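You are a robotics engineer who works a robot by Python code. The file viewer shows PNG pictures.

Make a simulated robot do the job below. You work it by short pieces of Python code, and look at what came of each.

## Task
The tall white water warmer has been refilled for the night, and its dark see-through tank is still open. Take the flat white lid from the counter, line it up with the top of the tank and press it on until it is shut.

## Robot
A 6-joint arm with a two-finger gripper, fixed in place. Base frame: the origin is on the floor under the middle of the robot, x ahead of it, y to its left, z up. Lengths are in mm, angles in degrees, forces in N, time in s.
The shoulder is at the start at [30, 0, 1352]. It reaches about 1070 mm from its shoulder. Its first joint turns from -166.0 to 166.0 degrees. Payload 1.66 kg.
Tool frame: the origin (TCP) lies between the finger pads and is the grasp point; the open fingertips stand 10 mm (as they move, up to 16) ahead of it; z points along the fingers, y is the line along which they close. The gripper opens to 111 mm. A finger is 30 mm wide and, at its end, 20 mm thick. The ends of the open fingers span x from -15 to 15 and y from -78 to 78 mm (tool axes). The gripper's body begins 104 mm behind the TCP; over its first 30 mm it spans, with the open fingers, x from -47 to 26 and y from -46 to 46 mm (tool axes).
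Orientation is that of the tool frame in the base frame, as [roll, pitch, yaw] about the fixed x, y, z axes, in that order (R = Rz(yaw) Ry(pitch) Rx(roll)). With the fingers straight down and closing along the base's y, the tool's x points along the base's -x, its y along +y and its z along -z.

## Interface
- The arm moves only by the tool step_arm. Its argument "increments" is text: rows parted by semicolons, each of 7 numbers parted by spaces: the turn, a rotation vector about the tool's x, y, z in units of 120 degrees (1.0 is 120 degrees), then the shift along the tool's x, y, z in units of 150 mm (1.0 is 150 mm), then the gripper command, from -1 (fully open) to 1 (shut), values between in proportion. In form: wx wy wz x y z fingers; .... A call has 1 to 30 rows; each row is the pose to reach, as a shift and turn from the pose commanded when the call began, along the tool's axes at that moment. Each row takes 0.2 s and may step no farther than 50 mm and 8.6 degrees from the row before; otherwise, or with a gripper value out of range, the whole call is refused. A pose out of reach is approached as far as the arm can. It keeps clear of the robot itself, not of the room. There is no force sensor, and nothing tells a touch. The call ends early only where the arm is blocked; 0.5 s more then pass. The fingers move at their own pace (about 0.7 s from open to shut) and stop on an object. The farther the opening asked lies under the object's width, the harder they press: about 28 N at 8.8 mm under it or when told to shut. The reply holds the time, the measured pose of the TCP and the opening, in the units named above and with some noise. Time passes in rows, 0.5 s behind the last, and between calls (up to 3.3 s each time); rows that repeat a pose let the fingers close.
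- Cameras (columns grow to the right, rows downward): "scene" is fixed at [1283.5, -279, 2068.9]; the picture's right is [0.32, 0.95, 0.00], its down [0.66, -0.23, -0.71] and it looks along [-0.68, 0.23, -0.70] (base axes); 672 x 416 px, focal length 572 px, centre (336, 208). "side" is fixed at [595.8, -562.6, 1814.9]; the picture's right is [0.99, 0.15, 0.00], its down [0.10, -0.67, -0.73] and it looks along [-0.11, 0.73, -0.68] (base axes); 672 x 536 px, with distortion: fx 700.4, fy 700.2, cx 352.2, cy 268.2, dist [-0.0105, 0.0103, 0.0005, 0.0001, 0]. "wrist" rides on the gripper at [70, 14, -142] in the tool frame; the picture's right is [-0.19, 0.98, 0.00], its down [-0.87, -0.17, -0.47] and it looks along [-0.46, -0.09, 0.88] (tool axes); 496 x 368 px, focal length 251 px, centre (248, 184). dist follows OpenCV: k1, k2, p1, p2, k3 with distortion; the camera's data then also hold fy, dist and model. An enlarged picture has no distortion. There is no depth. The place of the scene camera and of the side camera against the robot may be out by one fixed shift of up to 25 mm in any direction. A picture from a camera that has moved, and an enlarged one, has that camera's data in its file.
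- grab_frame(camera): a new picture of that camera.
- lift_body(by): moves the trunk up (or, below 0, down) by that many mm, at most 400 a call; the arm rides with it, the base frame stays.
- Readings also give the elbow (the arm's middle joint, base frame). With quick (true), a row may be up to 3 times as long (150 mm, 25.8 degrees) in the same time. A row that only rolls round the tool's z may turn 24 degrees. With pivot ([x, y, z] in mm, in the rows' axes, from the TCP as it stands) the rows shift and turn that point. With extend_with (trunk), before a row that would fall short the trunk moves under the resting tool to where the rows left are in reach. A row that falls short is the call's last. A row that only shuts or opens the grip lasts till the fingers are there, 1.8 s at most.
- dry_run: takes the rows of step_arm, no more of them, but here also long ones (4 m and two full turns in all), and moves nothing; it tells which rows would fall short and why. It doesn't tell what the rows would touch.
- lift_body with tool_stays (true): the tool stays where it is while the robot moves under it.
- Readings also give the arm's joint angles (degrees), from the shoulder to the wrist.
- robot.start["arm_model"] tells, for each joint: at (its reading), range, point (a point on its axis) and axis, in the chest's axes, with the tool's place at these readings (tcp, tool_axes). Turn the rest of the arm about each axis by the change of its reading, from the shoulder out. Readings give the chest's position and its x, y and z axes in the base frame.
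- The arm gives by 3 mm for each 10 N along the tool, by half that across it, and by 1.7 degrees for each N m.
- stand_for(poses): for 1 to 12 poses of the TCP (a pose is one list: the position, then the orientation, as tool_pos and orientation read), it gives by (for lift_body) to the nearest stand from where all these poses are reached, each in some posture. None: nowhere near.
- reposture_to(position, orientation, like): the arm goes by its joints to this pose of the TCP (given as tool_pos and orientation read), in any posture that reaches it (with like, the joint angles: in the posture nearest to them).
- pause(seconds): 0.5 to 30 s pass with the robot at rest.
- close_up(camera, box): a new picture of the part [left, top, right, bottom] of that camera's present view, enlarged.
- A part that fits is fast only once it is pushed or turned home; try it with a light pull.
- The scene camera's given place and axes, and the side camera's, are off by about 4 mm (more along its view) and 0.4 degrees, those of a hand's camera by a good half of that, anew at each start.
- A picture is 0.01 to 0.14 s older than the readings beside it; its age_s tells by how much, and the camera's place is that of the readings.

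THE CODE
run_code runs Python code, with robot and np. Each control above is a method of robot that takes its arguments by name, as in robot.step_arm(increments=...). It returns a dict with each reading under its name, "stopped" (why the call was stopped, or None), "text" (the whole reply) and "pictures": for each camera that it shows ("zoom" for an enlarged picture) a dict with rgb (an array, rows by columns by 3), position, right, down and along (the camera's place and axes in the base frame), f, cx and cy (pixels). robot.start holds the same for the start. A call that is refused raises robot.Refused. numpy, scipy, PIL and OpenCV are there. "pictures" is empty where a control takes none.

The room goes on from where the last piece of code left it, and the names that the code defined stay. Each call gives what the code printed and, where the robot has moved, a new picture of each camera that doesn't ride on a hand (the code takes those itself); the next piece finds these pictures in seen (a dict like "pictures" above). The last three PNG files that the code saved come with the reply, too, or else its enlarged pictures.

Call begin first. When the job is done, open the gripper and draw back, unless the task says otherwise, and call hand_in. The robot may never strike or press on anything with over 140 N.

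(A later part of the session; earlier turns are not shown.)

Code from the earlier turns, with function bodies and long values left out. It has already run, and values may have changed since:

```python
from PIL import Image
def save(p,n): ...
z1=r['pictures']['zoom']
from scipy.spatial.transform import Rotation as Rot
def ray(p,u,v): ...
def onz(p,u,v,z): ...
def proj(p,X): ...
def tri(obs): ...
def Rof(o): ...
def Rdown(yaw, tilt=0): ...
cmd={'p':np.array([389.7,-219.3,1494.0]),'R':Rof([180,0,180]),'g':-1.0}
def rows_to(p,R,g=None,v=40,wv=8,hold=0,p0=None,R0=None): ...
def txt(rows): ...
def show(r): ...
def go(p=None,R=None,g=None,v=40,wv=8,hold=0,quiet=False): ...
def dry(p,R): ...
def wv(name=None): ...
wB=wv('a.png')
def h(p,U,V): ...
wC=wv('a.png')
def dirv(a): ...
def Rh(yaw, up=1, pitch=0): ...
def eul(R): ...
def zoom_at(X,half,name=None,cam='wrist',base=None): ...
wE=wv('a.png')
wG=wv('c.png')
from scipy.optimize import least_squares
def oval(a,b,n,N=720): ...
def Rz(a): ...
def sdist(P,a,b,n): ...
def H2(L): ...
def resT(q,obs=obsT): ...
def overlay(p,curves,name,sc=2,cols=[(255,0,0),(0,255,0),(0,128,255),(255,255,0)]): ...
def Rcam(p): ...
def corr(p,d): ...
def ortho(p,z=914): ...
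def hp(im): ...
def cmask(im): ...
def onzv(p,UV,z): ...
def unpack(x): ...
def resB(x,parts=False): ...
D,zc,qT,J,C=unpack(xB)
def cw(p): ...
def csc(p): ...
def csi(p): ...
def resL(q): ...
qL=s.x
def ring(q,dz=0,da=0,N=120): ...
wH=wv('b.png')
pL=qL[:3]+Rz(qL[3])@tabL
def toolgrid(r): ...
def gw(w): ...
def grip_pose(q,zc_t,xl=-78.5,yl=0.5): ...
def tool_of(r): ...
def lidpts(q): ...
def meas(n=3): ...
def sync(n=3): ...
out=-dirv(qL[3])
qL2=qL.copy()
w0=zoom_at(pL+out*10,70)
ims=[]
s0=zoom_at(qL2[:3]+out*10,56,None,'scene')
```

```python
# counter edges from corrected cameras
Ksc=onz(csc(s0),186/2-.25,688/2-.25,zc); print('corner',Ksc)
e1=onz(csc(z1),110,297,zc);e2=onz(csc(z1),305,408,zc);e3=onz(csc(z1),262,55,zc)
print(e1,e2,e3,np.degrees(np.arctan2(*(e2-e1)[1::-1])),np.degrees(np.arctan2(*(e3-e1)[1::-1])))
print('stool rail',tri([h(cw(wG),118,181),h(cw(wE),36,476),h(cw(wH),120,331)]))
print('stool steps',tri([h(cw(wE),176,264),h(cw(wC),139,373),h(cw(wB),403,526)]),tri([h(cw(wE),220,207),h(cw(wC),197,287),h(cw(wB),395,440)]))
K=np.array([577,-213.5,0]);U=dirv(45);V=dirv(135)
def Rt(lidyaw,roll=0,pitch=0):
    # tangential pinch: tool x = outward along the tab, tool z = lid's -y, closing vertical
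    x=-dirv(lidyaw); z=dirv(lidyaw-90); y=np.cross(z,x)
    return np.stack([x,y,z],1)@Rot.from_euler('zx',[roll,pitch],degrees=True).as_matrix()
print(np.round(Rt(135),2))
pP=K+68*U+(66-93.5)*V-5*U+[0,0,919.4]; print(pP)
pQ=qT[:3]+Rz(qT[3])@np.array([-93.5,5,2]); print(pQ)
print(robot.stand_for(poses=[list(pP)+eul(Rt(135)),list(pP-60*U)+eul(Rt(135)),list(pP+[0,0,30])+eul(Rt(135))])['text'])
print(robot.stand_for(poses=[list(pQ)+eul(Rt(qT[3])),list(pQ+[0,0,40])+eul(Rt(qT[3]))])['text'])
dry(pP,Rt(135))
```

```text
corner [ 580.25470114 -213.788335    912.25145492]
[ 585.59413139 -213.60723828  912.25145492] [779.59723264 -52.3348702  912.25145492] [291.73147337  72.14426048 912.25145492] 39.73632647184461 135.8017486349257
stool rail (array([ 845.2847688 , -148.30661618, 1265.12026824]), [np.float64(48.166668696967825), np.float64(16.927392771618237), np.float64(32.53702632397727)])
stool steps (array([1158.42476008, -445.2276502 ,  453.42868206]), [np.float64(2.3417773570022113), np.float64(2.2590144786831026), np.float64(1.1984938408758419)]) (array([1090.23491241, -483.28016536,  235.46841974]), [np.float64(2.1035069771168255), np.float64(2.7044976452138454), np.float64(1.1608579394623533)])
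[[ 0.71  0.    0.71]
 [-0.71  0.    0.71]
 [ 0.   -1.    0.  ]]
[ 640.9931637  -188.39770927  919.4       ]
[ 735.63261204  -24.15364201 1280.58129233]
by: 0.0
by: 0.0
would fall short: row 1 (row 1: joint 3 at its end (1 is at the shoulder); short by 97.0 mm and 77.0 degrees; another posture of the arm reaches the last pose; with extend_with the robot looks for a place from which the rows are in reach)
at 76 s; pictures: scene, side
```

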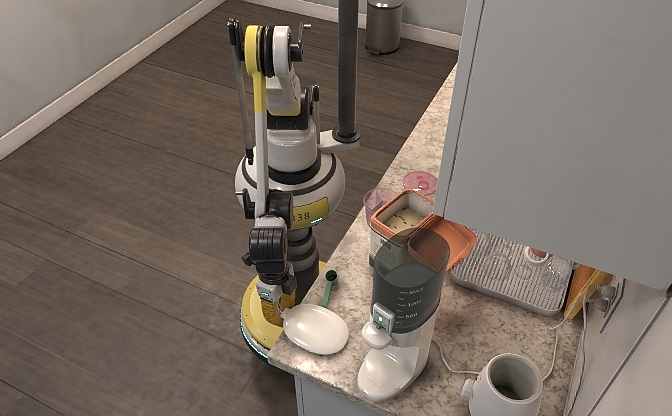

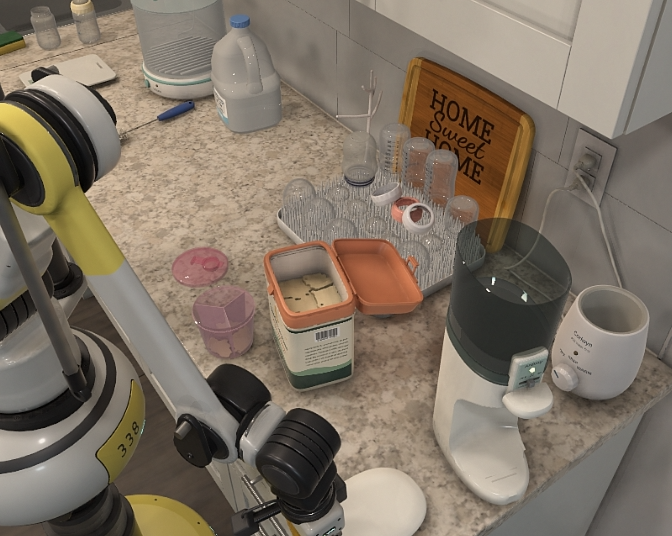

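```python
def path(poses,g=None,hold=0,quiet=False):
    g=cmd['g'] if g is None else g
    p0,R0=cmd['p'],cmd['R']
    rows=[np.r_[Rot.from_matrix(R0.T@R).as_rotvec(degrees=True)/120,R0.T@(p-p0)/150,g] for p,R in poses]
    rows+= [rows[-1]]*hold
    r=robot.step_arm(increments=txt(rows))
    cmd['p'],cmd['R'],cmd['g']=np.array(poses[-1][0],float),poses[-1][1].copy(),g
    if not quiet:
        show(r); print('  err',np.round(np.array(r['tool_pos'])-cmd['p'],1),np.round(Rot.from_matrix(Rof(r['orientation'])@cmd['R'].T).as_rotvec(degrees=True),2))
    if r['stopped']: print('STOPPED',r['text'])
    return r
r=go(cmd['p']+[0,0,10],v=2.5)
c0=qL2[:3].copy(); c1=K+68*U+66*V; c1[2]=c0[2]; print(c0,c1)
pS,RS=cmd['p'].copy(),cmd['R'].copy()
def sw(s):
    A=Rz(s*(135-qL2[3])); return (c0+(c1-c0)*s+A@(pS-c0),A@RS)
def qsw(s):
    q=qL2.copy(); q[:3]=c0+(c1-c0)*s; q[3]=qL2[3]+s*(135-qL2[3]); return q
r=path([sw(s) for s in np.linspace(0,1/3,13)[1:]])
s0=zoom_at(c0,70,None,'scene'); overlay(csc(s0),[lidpts(qsw(1/3))],'a.png')
w0=zoom_at(cmd['p'],90,'b.png')
```

```text
t 77.2 pos [490.8, -157.0, 930.0] ori [-180.0, 3.3, -134.9] w 21.2 J [20.3, 36.1, 0.0, 152.4, 3.0, 88.6, -65.4] elb [238.3, -75.8, 1485.8] trunk [-180.0, 410.0] stopped None
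  err [-0.4 -0.5 -1.3] [ 0.21 -0.21 -0.08]
[557.11272333 -90.14679548 921.42923979] [ 578.41421356 -118.74769132  921.42923979]
t 80.0 pos [541.2, -191.5, 929.4] ori [-179.7, 3.3, -104.8] w 20.7 J [22.0, 41.6, 0.0, 145.3, 3.3, 90.1, -97.1] elb [263.4, -90.7, 1467.6] trunk [-180.0, 410.0] stopped None
  err [ 1.  -1.4 -1.9] [ 0.21 -0.37  0.07]
at 80 s; pictures: scene, side, a.png, b.png
```

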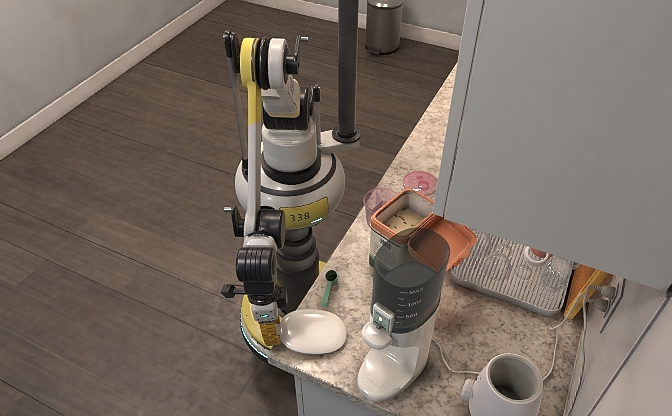

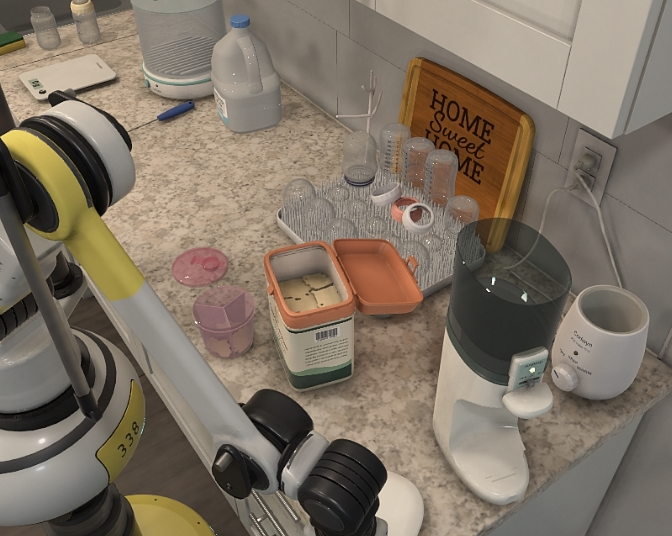

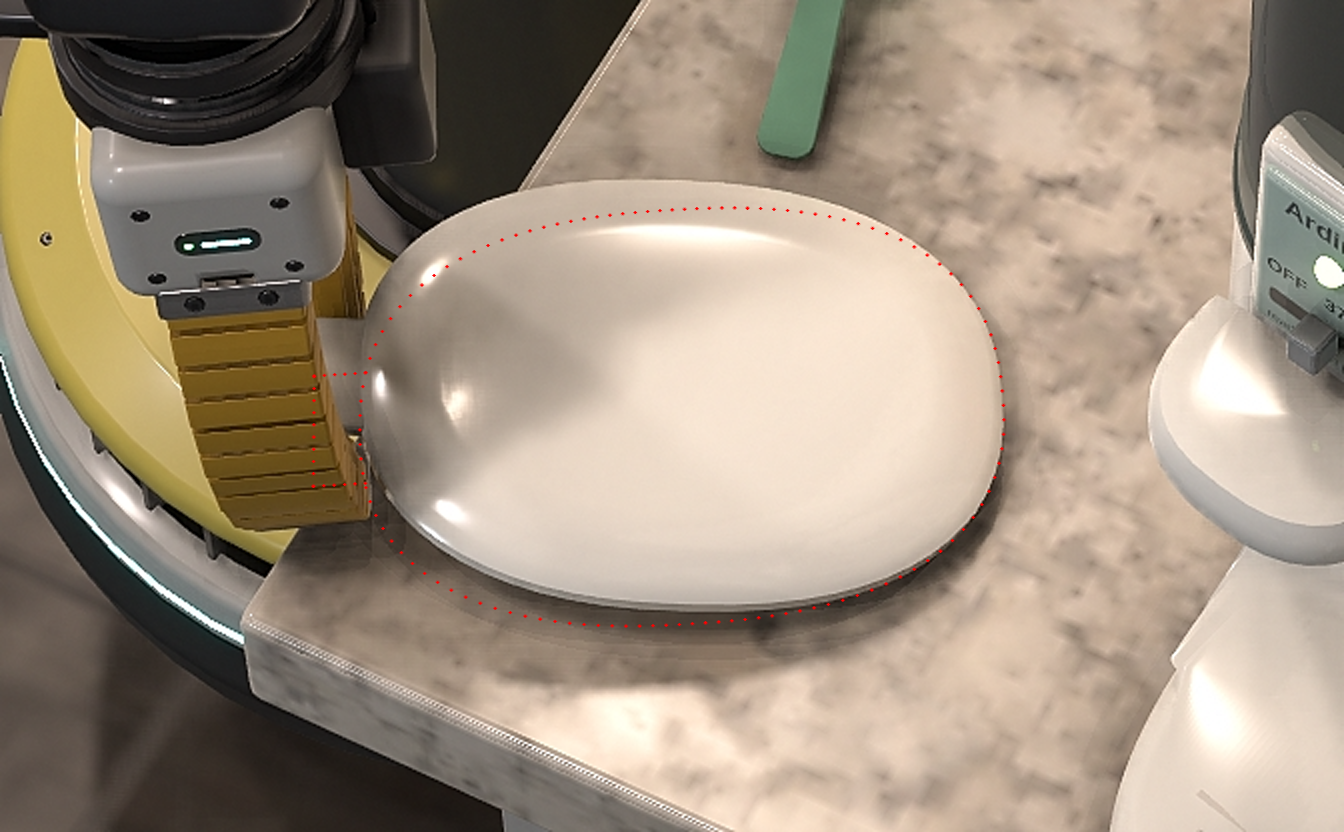

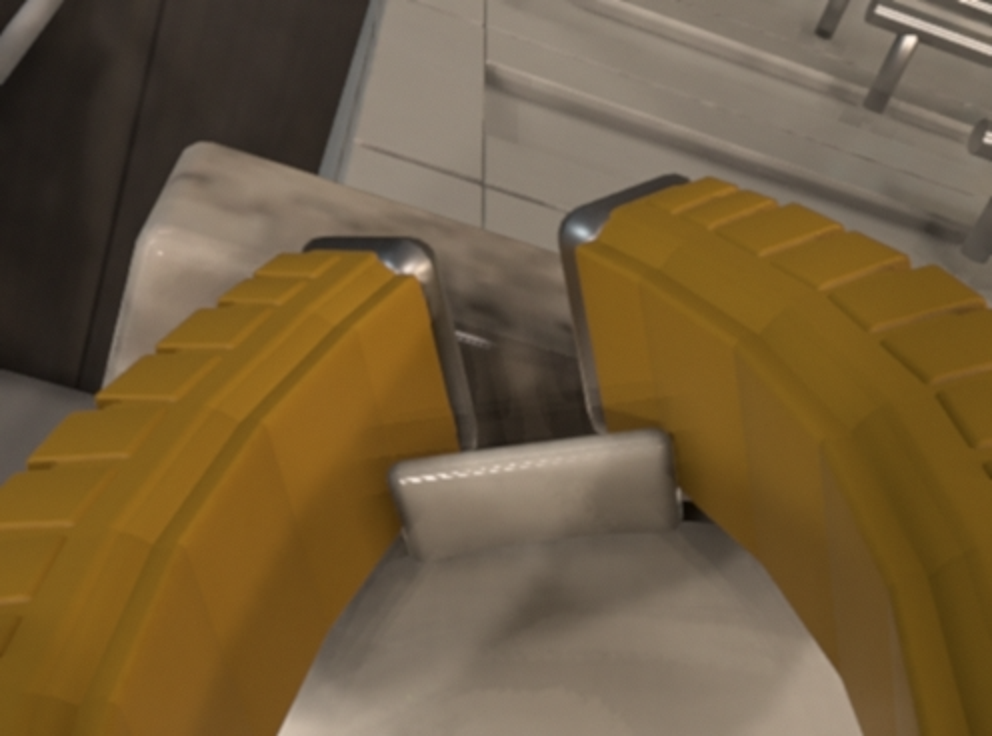

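```python
r=path([sw(s) for s in np.linspace(1/3,1,25)[1:]])
s0=zoom_at(c1,70,None,'scene'); overlay(csc(s0),[lidpts(qsw(1))],'a.png')
w0=zoom_at(cmd['p'],120,'b.png')
```

```text
t 85.1 pos [644.1, -184.4, 930.6] ori [-179.8, 3.0, -44.9] w 20.0 J [17.4, 52.5, 0.0, 132.1, 1.6, 92.7, -152.4] elb [312.6, -89.1, 1412.4] trunk [-180.0, 410.0] stopped None
  err [-0.5  0.5 -0.7] [ 0.14 -0.14  0.09]
at 85 s; pictures: scene, side, a.png, b.png
```

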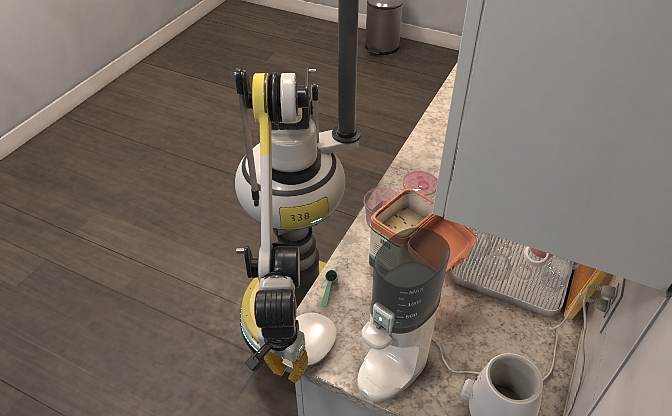

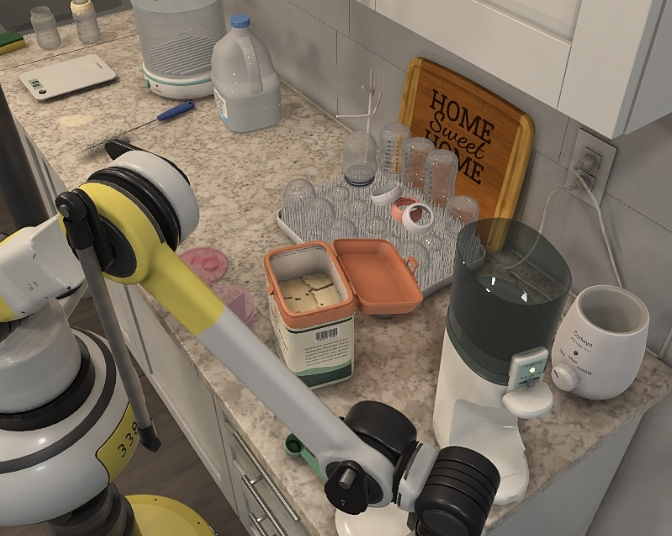

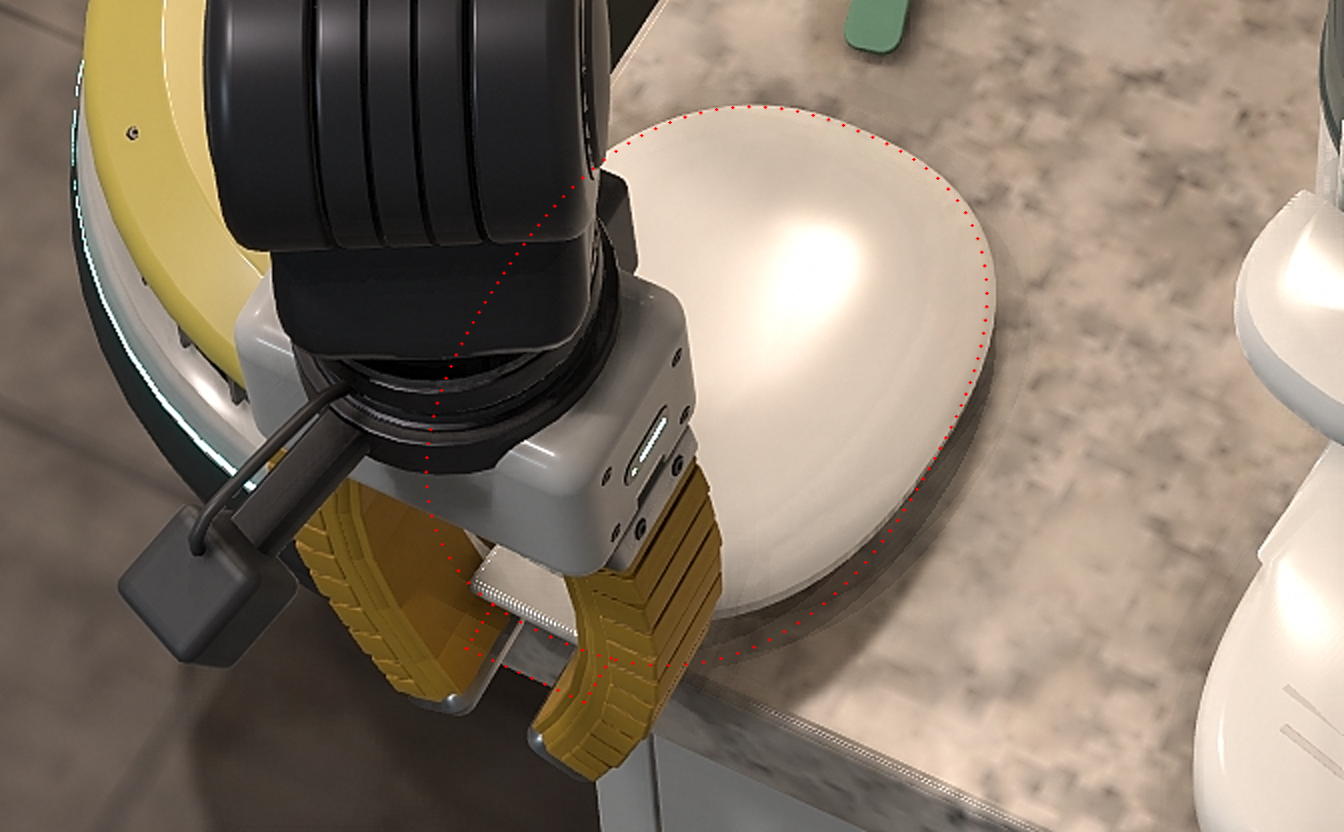

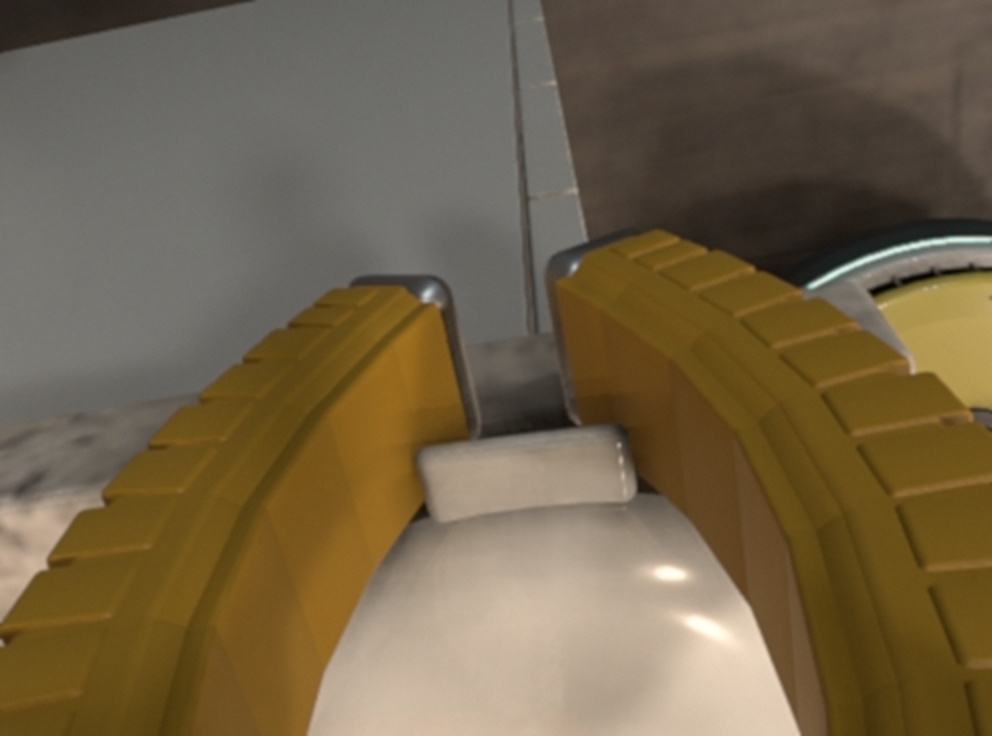

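```python
r=go(cmd['p']+[0,0,-18],v=2.5,hold=1)
r=go(g=gw(27),hold=4)
r=go(g=gw(50),hold=4)
r=go(cmd['p']+[0,0,25]-V*4,v=8)
r=go(cmd['p']+[0,0,90]-V*10-U*0,g=gw(100),v=30,hold=2)
w0=zoom_at(c1,100); overlay(cw(w0),[lidpts(qsw(1))],'b.png')
r=go([520,-300,1150],Rdown(300))
s0=zoom_at(c1,56,None,'scene'); overlay(csc(s0),[lidpts(qsw(1))],'a.png')
```

```text
t 87.1 pos [645.8, -185.4, 913.1] ori [-179.7, 3.0, -45.0] w 20.0 J [17.4, 54.4, 0.0, 133.8, 1.7, 92.6, -152.3] elb [321.1, -92.4, 1401.0] trunk [-180.0, 410.0] stopped None
  err [ 1.2 -0.5 -0.2] [ 0.21 -0.21 -0.02]
t 88.4 pos [645.8, -185.4, 913.0] ori [-179.7, 3.0, -45.0] w 27.6 J [17.4, 54.4, 0.0, 133.8, 1.7, 92.6, -152.3] elb [321.1, -92.4, 1401.0] trunk [-180.0, 410.0] stopped None
  err [ 1.2 -0.5 -0.3] [ 0.21 -0.21 -0.02]
t 90.0 pos [645.8, -185.4, 913.0] ori [-179.7, 3.0, -45.0] w 49.9 J [17.4, 54.4, 0.0, 133.8, 1.7, 92.6, -152.3] elb [321.1, -92.4, 1401.0] trunk [-180.0, 410.0] stopped None
  err [ 1.2 -0.5 -0.3] [ 0.21 -0.21 -0.02]
t 91.1 pos [647.3, -189.2, 938.1] ori [-179.8, 3.0, -45.0] w 49.9 J [17.6, 52.2, 0.0, 130.9, 1.7, 92.7, -152.5] elb [312.0, -87.1, 1411.8] trunk [-180.0, 410.0] stopped None
  err [-0.1 -1.5 -0.2] [ 0.14 -0.14 -0.01]
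t 92.5 pos [655.3, -195.6, 1028.1] ori [-179.8, 3.2, -44.9] w 100.5 J [18.1, 45.3, 0.0, 119.5, 1.6, 92.8, -153.0] elb [284.6, -83.1, 1444.8] trunk [-180.0, 410.0] stopped None
  err [ 0.8 -0.8 -0.2] [0.28 0.   0.09]
t 94.1 pos [519.4, -301.8, 1148.4] ori [-179.7, 0.1, -60.0] w 100.5 J [31.8, 24.2, 0.0, 111.5, 0.3, 89.9, -151.8] elb [161.1, -81.4, 1526.0] trunk [-180.0, 410.0] stopped None
  err [-0.6 -1.8 -1.6] [ 0.24 -0.21 -0.  ]
at 94 s; pictures: scene, side, b.png, a.png
```

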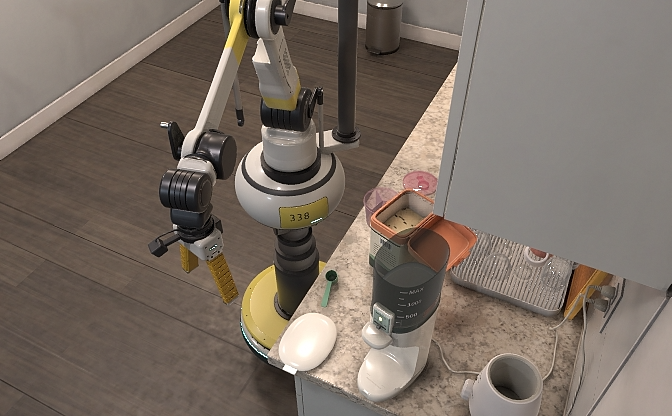

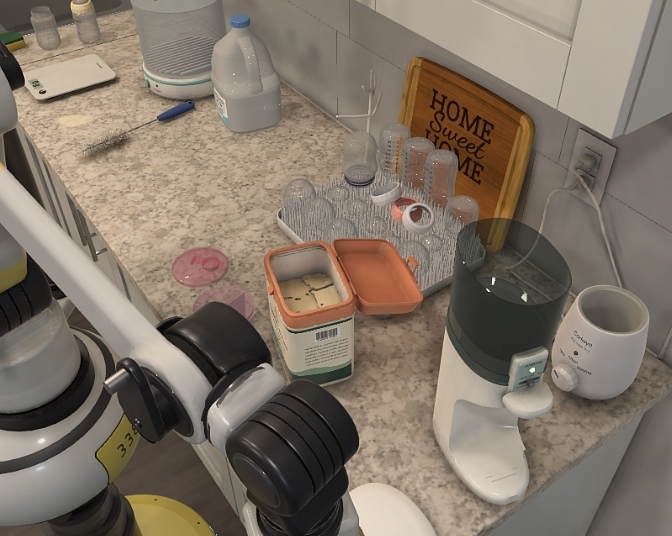

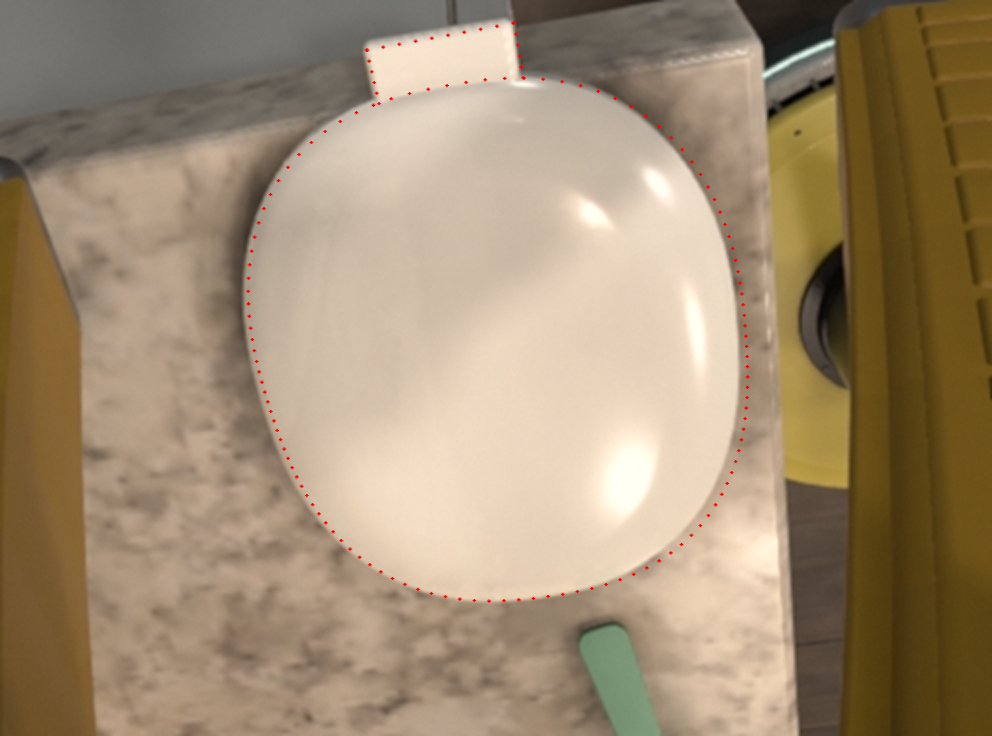

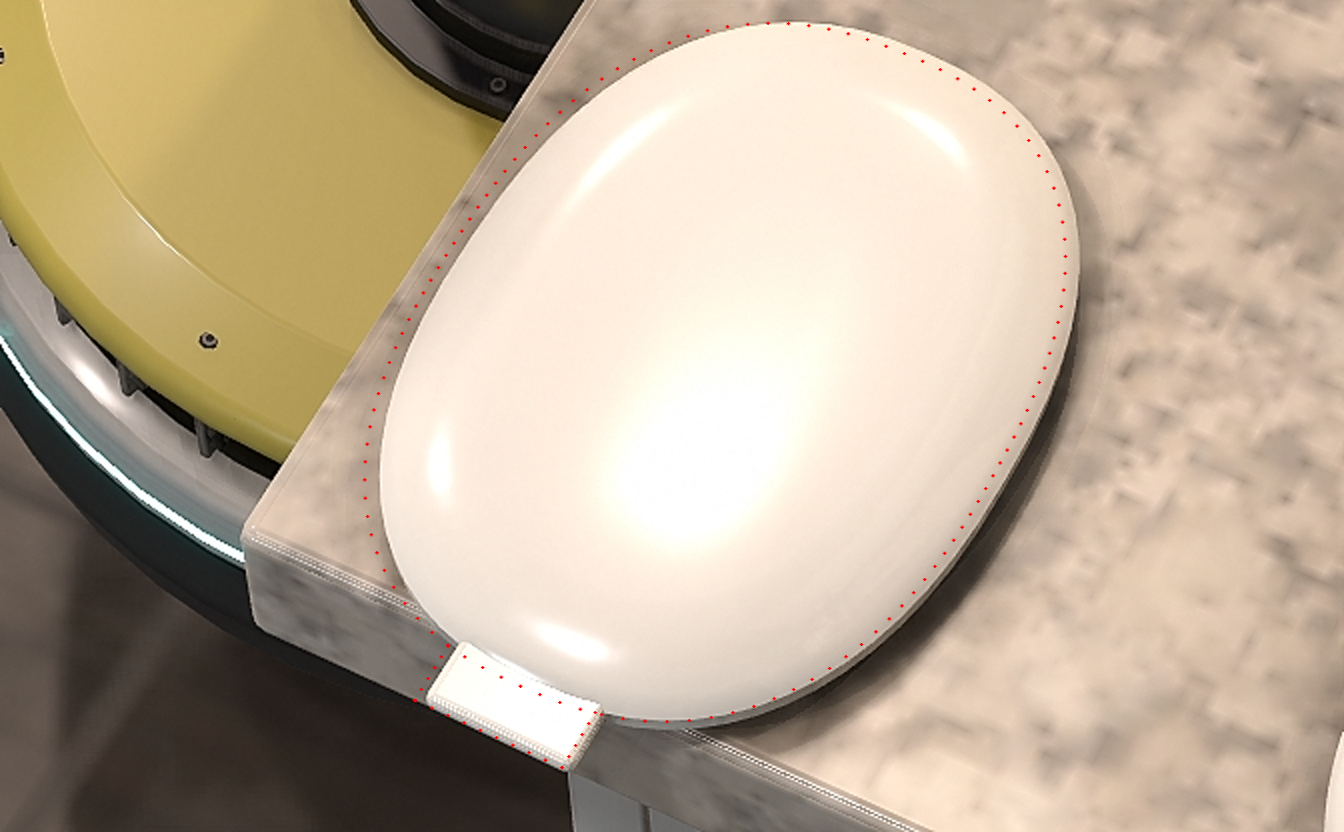

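```python
L0=[(790,22),(720,32),(640,68),(560,128),(490,208),(430,308),(392,400),(380,480),(390,565),(425,625),(660,722),(740,712),(820,678),(900,618),(970,532),(1035,415),(1072,310),(1079,245),(1060,165),(1010,100),(940,58),(860,30)]
L1=[(246,270),(255,210),(290,150),(340,115),(560,82),(630,108),(690,165),(725,240),(740,330),(735,430),(705,510),(650,565),(570,595),(490,601),(400,580),(330,530),(280,450),(252,360)]
obs=[(csc(s0),H2(L0)),(cw(w0),H2(L1))]
for p,L in obs:
    s=least_squares(lambda x:sdist((onzv(p,L,qL[2])-[x[0],x[1],0])@Rz(x[2]),x[3],x[4],x[5]),[c1[0],c1[1],135,78,58,2.4]); print(np.round(s.x,2),np.round(s.fun.std(),2))
print(onzv(csc(s0),H2([(428,693),(568,760)]),qL[2]),onzv(cw(w0),H2([(365,48),(511,24)]),qL[2]))
r=go([480,-340,1100],Rdown(220),g=gw(34))
r=go([480,-340,1100],Rdown(135))
r=robot.lift_body(by=-70); show(r); cmd['p'][2]-=70
Rp=Rh(45,1)
dry([560,-270,960],Rp); dry([600,-230,919],Rp); dry([641,-188,919],Rp)
```

```text
[ 579.42 -116.4   133.99   79.76   58.63    2.35] 0.32
[ 579.57 -118.39  135.39   79.38   58.84    2.35] 0.47
[[ 629.73403684 -190.68456328  921.42923979]
 [ 651.33836082 -169.8847725   921.42923979]] [[ 652.78202311 -171.52409994  921.42923979]
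 [ 630.52698196 -192.88492267  921.42923979]]
t 96.7 pos [478.9, -340.3, 1098.5] ori [180.0, 0.5, -140.3] w 34.9 J [37.4, 26.1, 0.0, 119.9, 0.5, 89.9, -77.1] elb [161.3, -97.9, 1521.3] trunk [-180.0, 410.0] stopped None
  err [-1.1 -0.3 -1.5] [ 0.32 -0.38 -0.3 ]
t 99.3 pos [478.0, -340.9, 1099.2] ori [179.8, 0.0, 134.9] w 34.9 J [37.2, 26.1, 0.0, 119.8, 0.1, 90.0, 7.9] elb [161.2, -100.5, 1519.2] trunk [-180.0, 410.0] stopped None
  err [-2.  -0.9 -0.8] [ 0.14 -0.14 -0.1 ]
t 100.7 pos [480.5, -340.6, 1028.6] ori [179.8, -0.1, 135.2] w 34.9 J [37.2, 26.0, 0.0, 119.5, 0.1, 90.0, 7.7] elb [158.3, -98.2, 1448.4] trunk [-110.0, 480.0] stopped None
every row is in reach
every row is in reach
every row is in reach
at 101 s; pictures: scene, side
```

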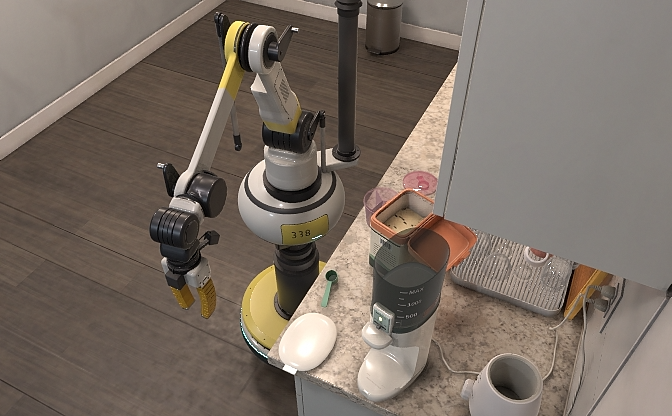

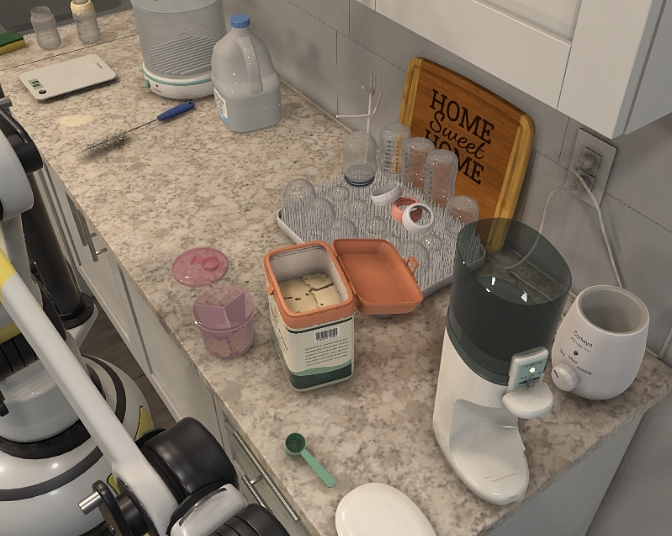

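```python
qL4=np.array([579.5,-117.9,921.43,134.8,79.0,58.7,2.36])
def Lw(q,X): return q[:3]+np.array(X,float)@Rz(q[3]).T
Rp=Rh(qL4[3]-90,1)
pP=Lw(qL4,[-95,7,-2]); print(pP)
r=go(pP-100*Rp[:,2]+[0,0,40]-10*Rp[:,0],Rp,wv=7)
r=go(pP-45*Rp[:,2],Rp,v=15,hold=1)
r=sync(2)
w0=zoom_at(Lw(qL4,[-84,0,-2]),80); overlay(cw(w0),[lidpts(qL4)],'b.png')
wx=wv('c.png')
s0=zoom_at(Lw(qL4,[-84,20,-2]),56,None,'scene'); overlay(csc(s0),[lidpts(qL4)],'a.png')
```

```text
[ 641.47325479 -190.24165944  919.43      ]
t 103.7 pos [577.3, -268.7, 959.9] ori [89.7, -0.2, 134.9] w 34.9 J [50.2, 64.6, 0.0, 156.0, 90.3, 95.1, 0.3] elb [245.1, -260.6, 1273.1] trunk [-110.0, 480.0] stopped None
  err [-0.3 -0.9  0.5] [ 0.35 -0.07  0.1 ]
t 105.3 pos [610.4, -222.9, 918.2] ori [89.7, 0.0, 135.0] w 34.9 J [44.7, 69.6, 0.0, 160.3, 90.2, 89.7, 0.2] elb [279.2, -247.7, 1241.5] trunk [-110.0, 480.0] stopped None
  err [ 0.9 -0.9 -1.2] [ 0.21 -0.21  0.2 ]
sync [ 0.96 -0.95 -1.23] [ 0.28 -0.14  0.2 ] sd [0. 0. 0.]
at 106 s; pictures: scene, side, b.png, c.png, a.png
```

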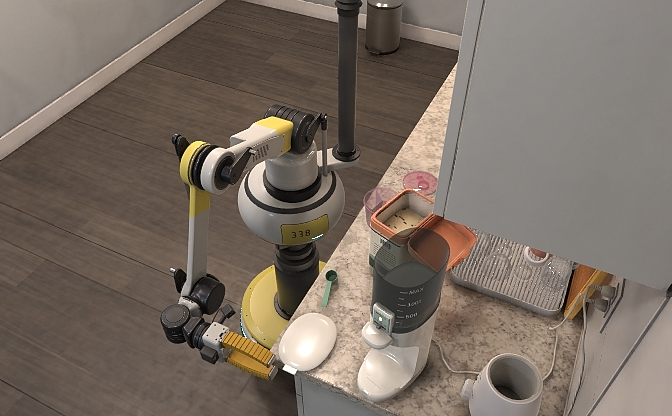

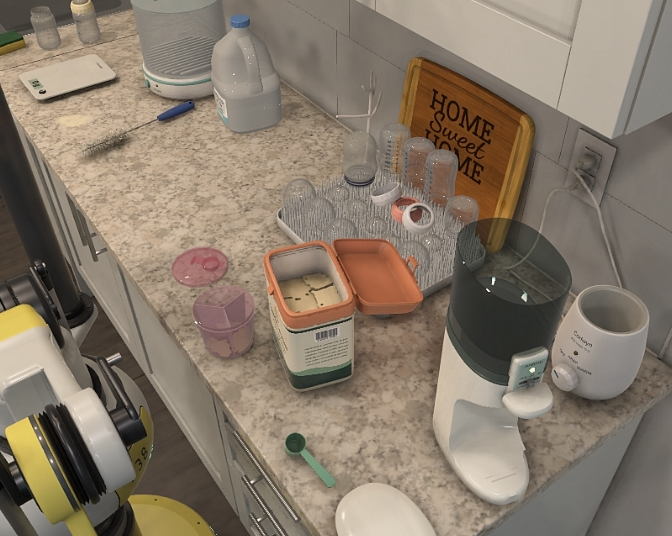

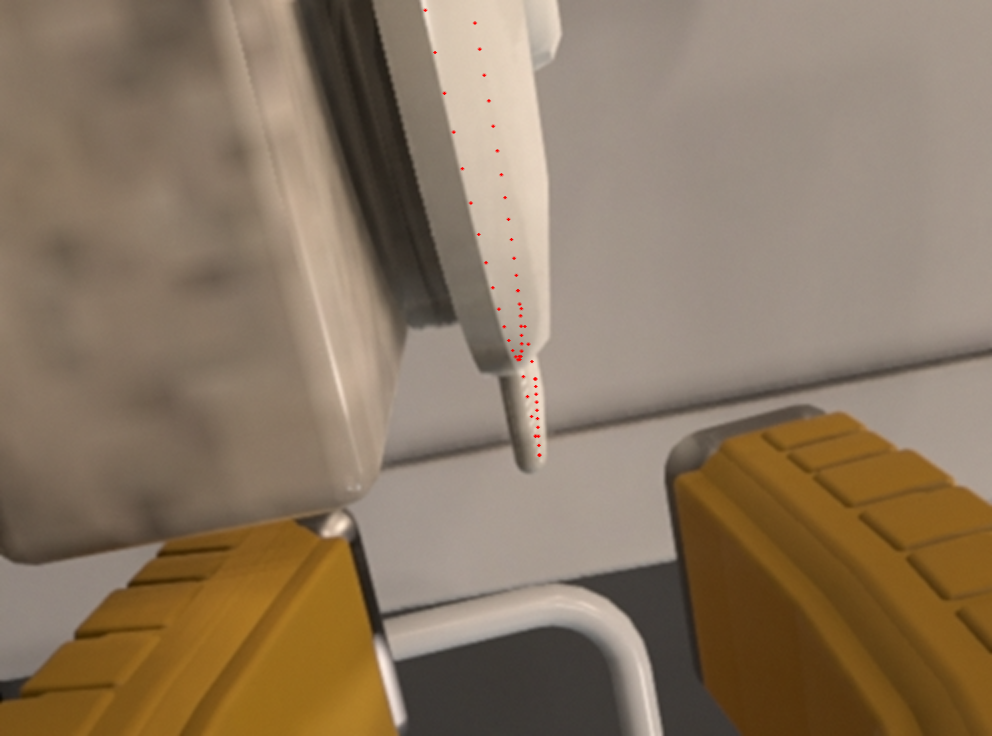

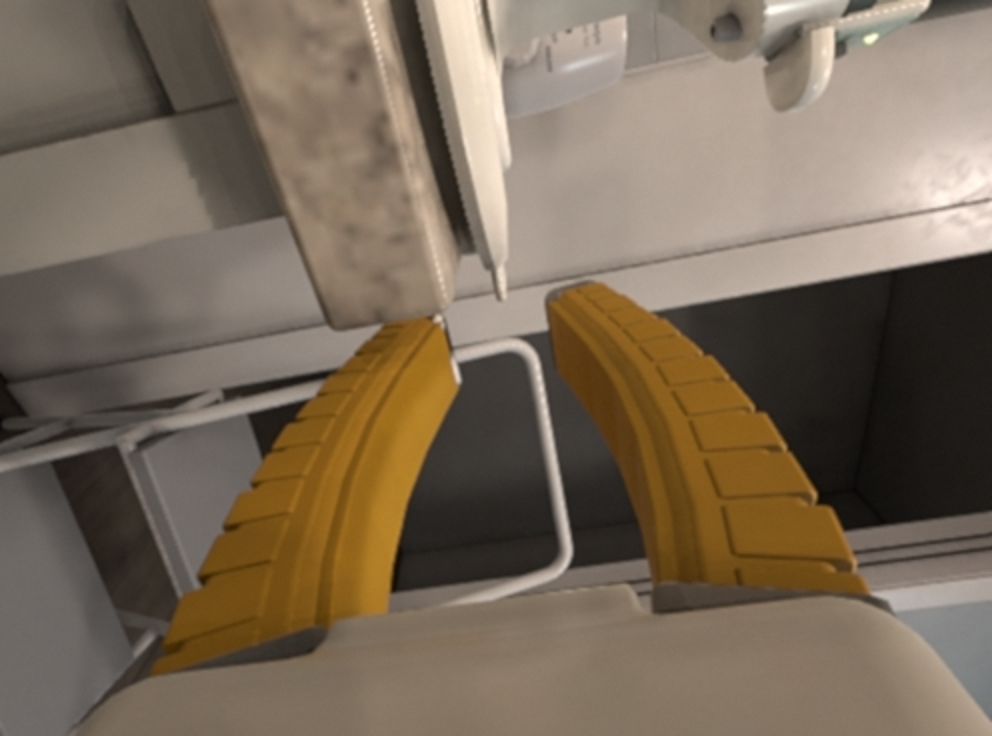

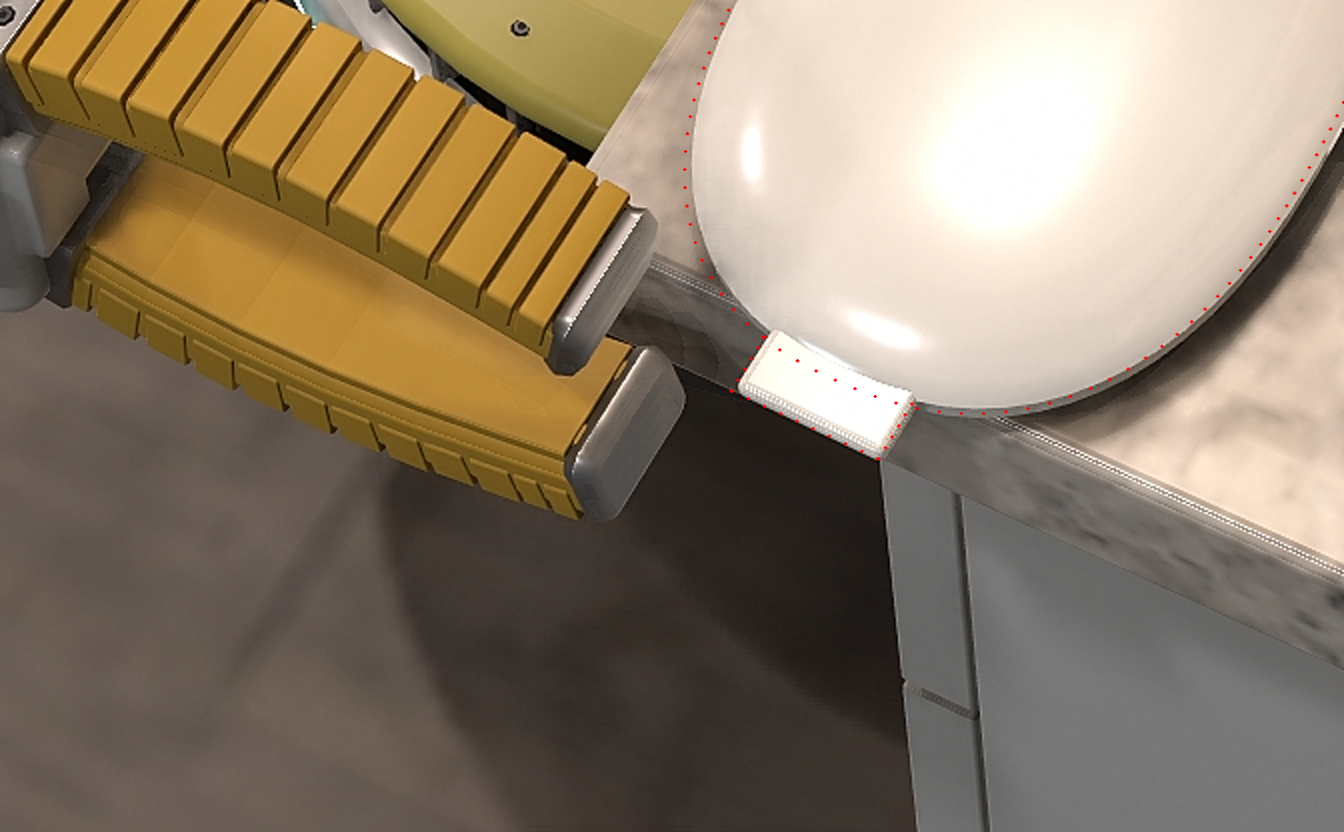

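```python
pP=Lw(qL4,[-94.8,7,-0.8])
r=go(pP,Rp,v=8,hold=1)
r=go(g=gw(14),hold=4)
w0=zoom_at(Lw(qL4,[-84,0,-2]),50); overlay(cw(w0),[lidpts(qL4)],'b.png')
s0=zoom_at(Lw(qL4,[-84,0,-2]),40,None,'scene'); overlay(csc(s0),[lidpts(qL4)],'a.png')
```

```text
t 108.0 pos [641.1, -190.0, 920.5] ori [90.4, -0.1, 134.5] w 34.9 J [40.2, 68.8, 0.0, 160.2, 89.7, 84.7, 0.0] elb [298.2, -226.5, 1246.2] trunk [-110.0, 480.0] stopped None
  err [-0.2  0.1 -0.1] [-0.21  0.35 -0.3 ]
t 109.6 pos [641.0, -190.1, 920.5] ori [90.4, -0.1, 134.5] w 14.7 J [40.2, 68.8, 0.0, 160.2, 89.7, 84.7, 0.0] elb [298.2, -226.5, 1246.2] trunk [-110.0, 480.0] stopped None
  err [-0.3 -0.  -0.1] [-0.21  0.35 -0.3 ]
at 110 s; pictures: scene, side, b.png, a.png
```

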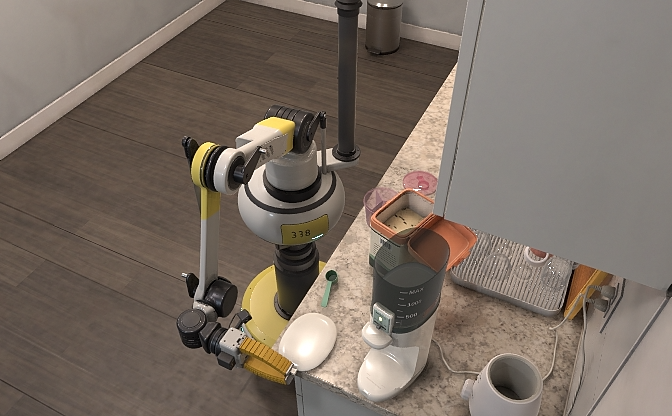

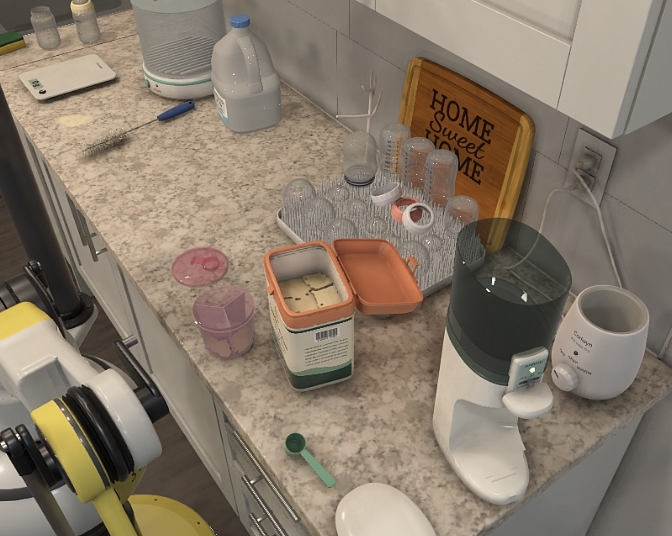

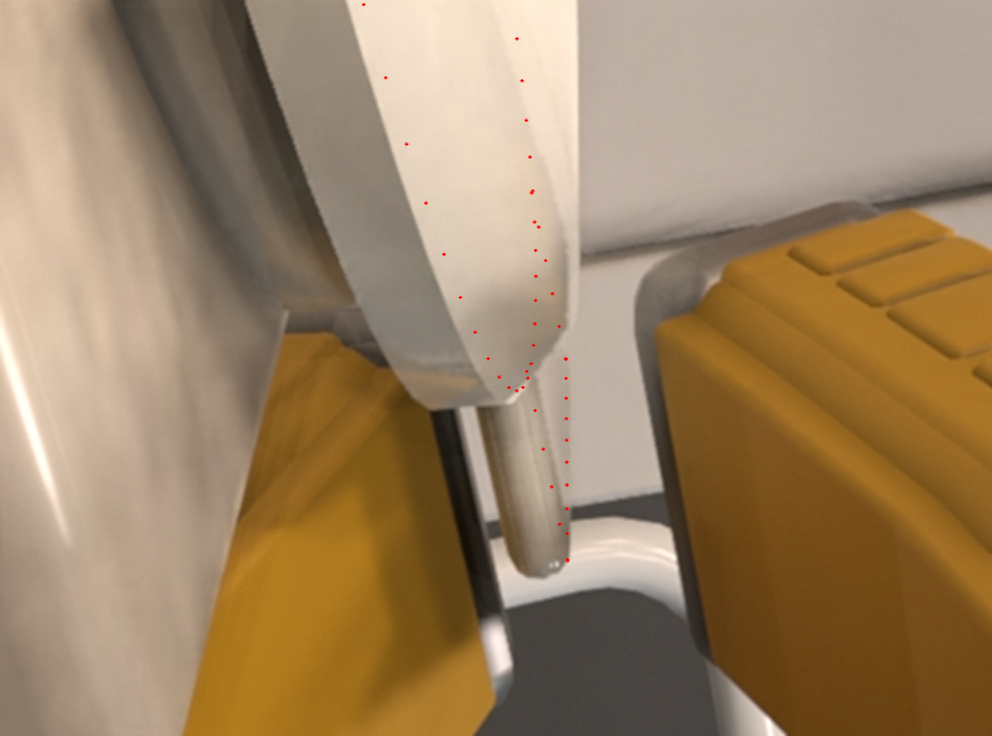

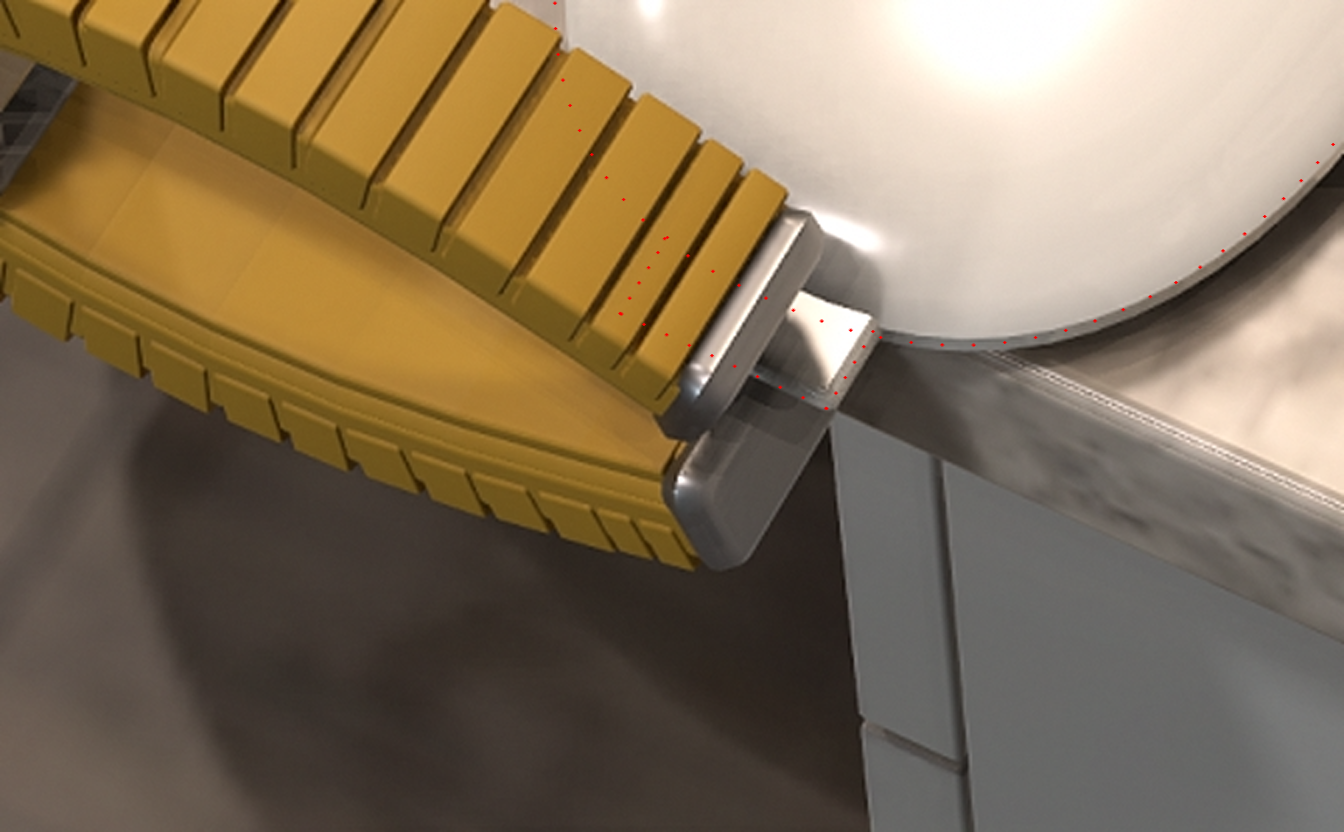

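```python
def in_tool(p,r,U_,V_,zt):
    pm,Rm=tool_of(r); o,d=ray(p,(U_-.5)/2,(V_-.5)/2); o=(o-pm)@Rm; d=d@Rm
    return np.round(o+d*(zt-o[2])/d[2],1)
pw=cw(w0)
for n,u,v,zt in [('upper rubber corner',657,327,5),('upper rubber far',712,660,5),('upper nail',640,290,8),('lower rubber far',495,700,5),('lower nail',472,450,8),('tab end near',540,577,-8),('flange tangent',470,406,-12),('flange tangent',470,406,-16)]:
    print(n,in_tool(pw,r,u,v,zt))
pm,Rm=tool_of(r)
print(np.round((Lw(qL4,[[-79,0,0],[-89.5,15,0],[-89.5,-15,0]])-pm)@Rm,1))
```

```text
upper rubber corner [13.2  8.3  5. ]
upper rubber far [-11.3   7.9   5. ]
upper nail [14.7  7.6  8. ]
lower rubber far [-11.5  -7.1   5. ]
lower nail [ 5.7 -5.2  8. ]
tab end near [ 3.7 -1.  -8. ]
flange tangent [ 17.2  -2.5 -12. ]
flange tangent [ 18.9  -2.  -16. ]
[[15.6  1.   7.1]
 [ 5.   0.9 -7.8]
 [ 5.2  1.1 22.2]]
at 110 s; pictures: none, as the robot has not moved
```

```python
r=go(cmd['p']+[0,0,-1.2],hold=1)
r=go(g=1,hold=5)
pg0,Rg0=tool_of(r)
w0=zoom_at(Lw(qL4,[-70,10,-2]),100); overlay(cw(w0),[lidpts(qL4)],'a.png')
r=go(cmd['p']+[0,0,12],v=3,hold=1)
pg1,Rg1=tool_of(r); q5=qL4.copy(); q5[:3]+=pg1-pg0
w1=zoom_at(Lw(q5,[-70,10,-2]),100); overlay(cw(w1),[lidpts(q5)],'b.png')
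s1=zoom_at(Lw(qL4,[-20,0,0]),66,None,'scene'); overlay(csc(s1),[lidpts(q5)],'c.png')
```

```text
t 110.1 pos [641.1, -189.4, 919.1] ori [90.4, -0.1, 134.5] w 14.7 J [40.2, 69.0, 0.0, 160.3, 89.7, 84.7, 0.0] elb [295.4, -227.1, 1246.1] trunk [-110.0, 480.0] stopped None
  err [-0.2  0.7 -0.3] [-0.21  0.35 -0.3 ]
t 112.1 pos [641.0, -189.4, 919.1] ori [90.3, 0.0, 134.7] w 0.9 J [40.2, 69.0, 0.0, 160.3, 89.7, 84.7, 0.0] elb [295.4, -227.1, 1246.1] trunk [-110.0, 480.0] stopped None
  err [-0.3  0.7 -0.3] [-0.21  0.21 -0.1 ]
t 113.3 pos [641.1, -189.9, 932.4] ori [90.3, 0.0, 134.6] w 0.9 J [40.2, 67.2, 0.0, 159.6, 89.7, 84.7, 0.0] elb [292.4, -223.9, 1257.3] trunk [-110.0, 480.0] stopped None
  err [-0.2  0.2  1. ] [-0.21  0.21 -0.2 ]
at 113 s; pictures: scene, side, a.png, b.png, c.png
```

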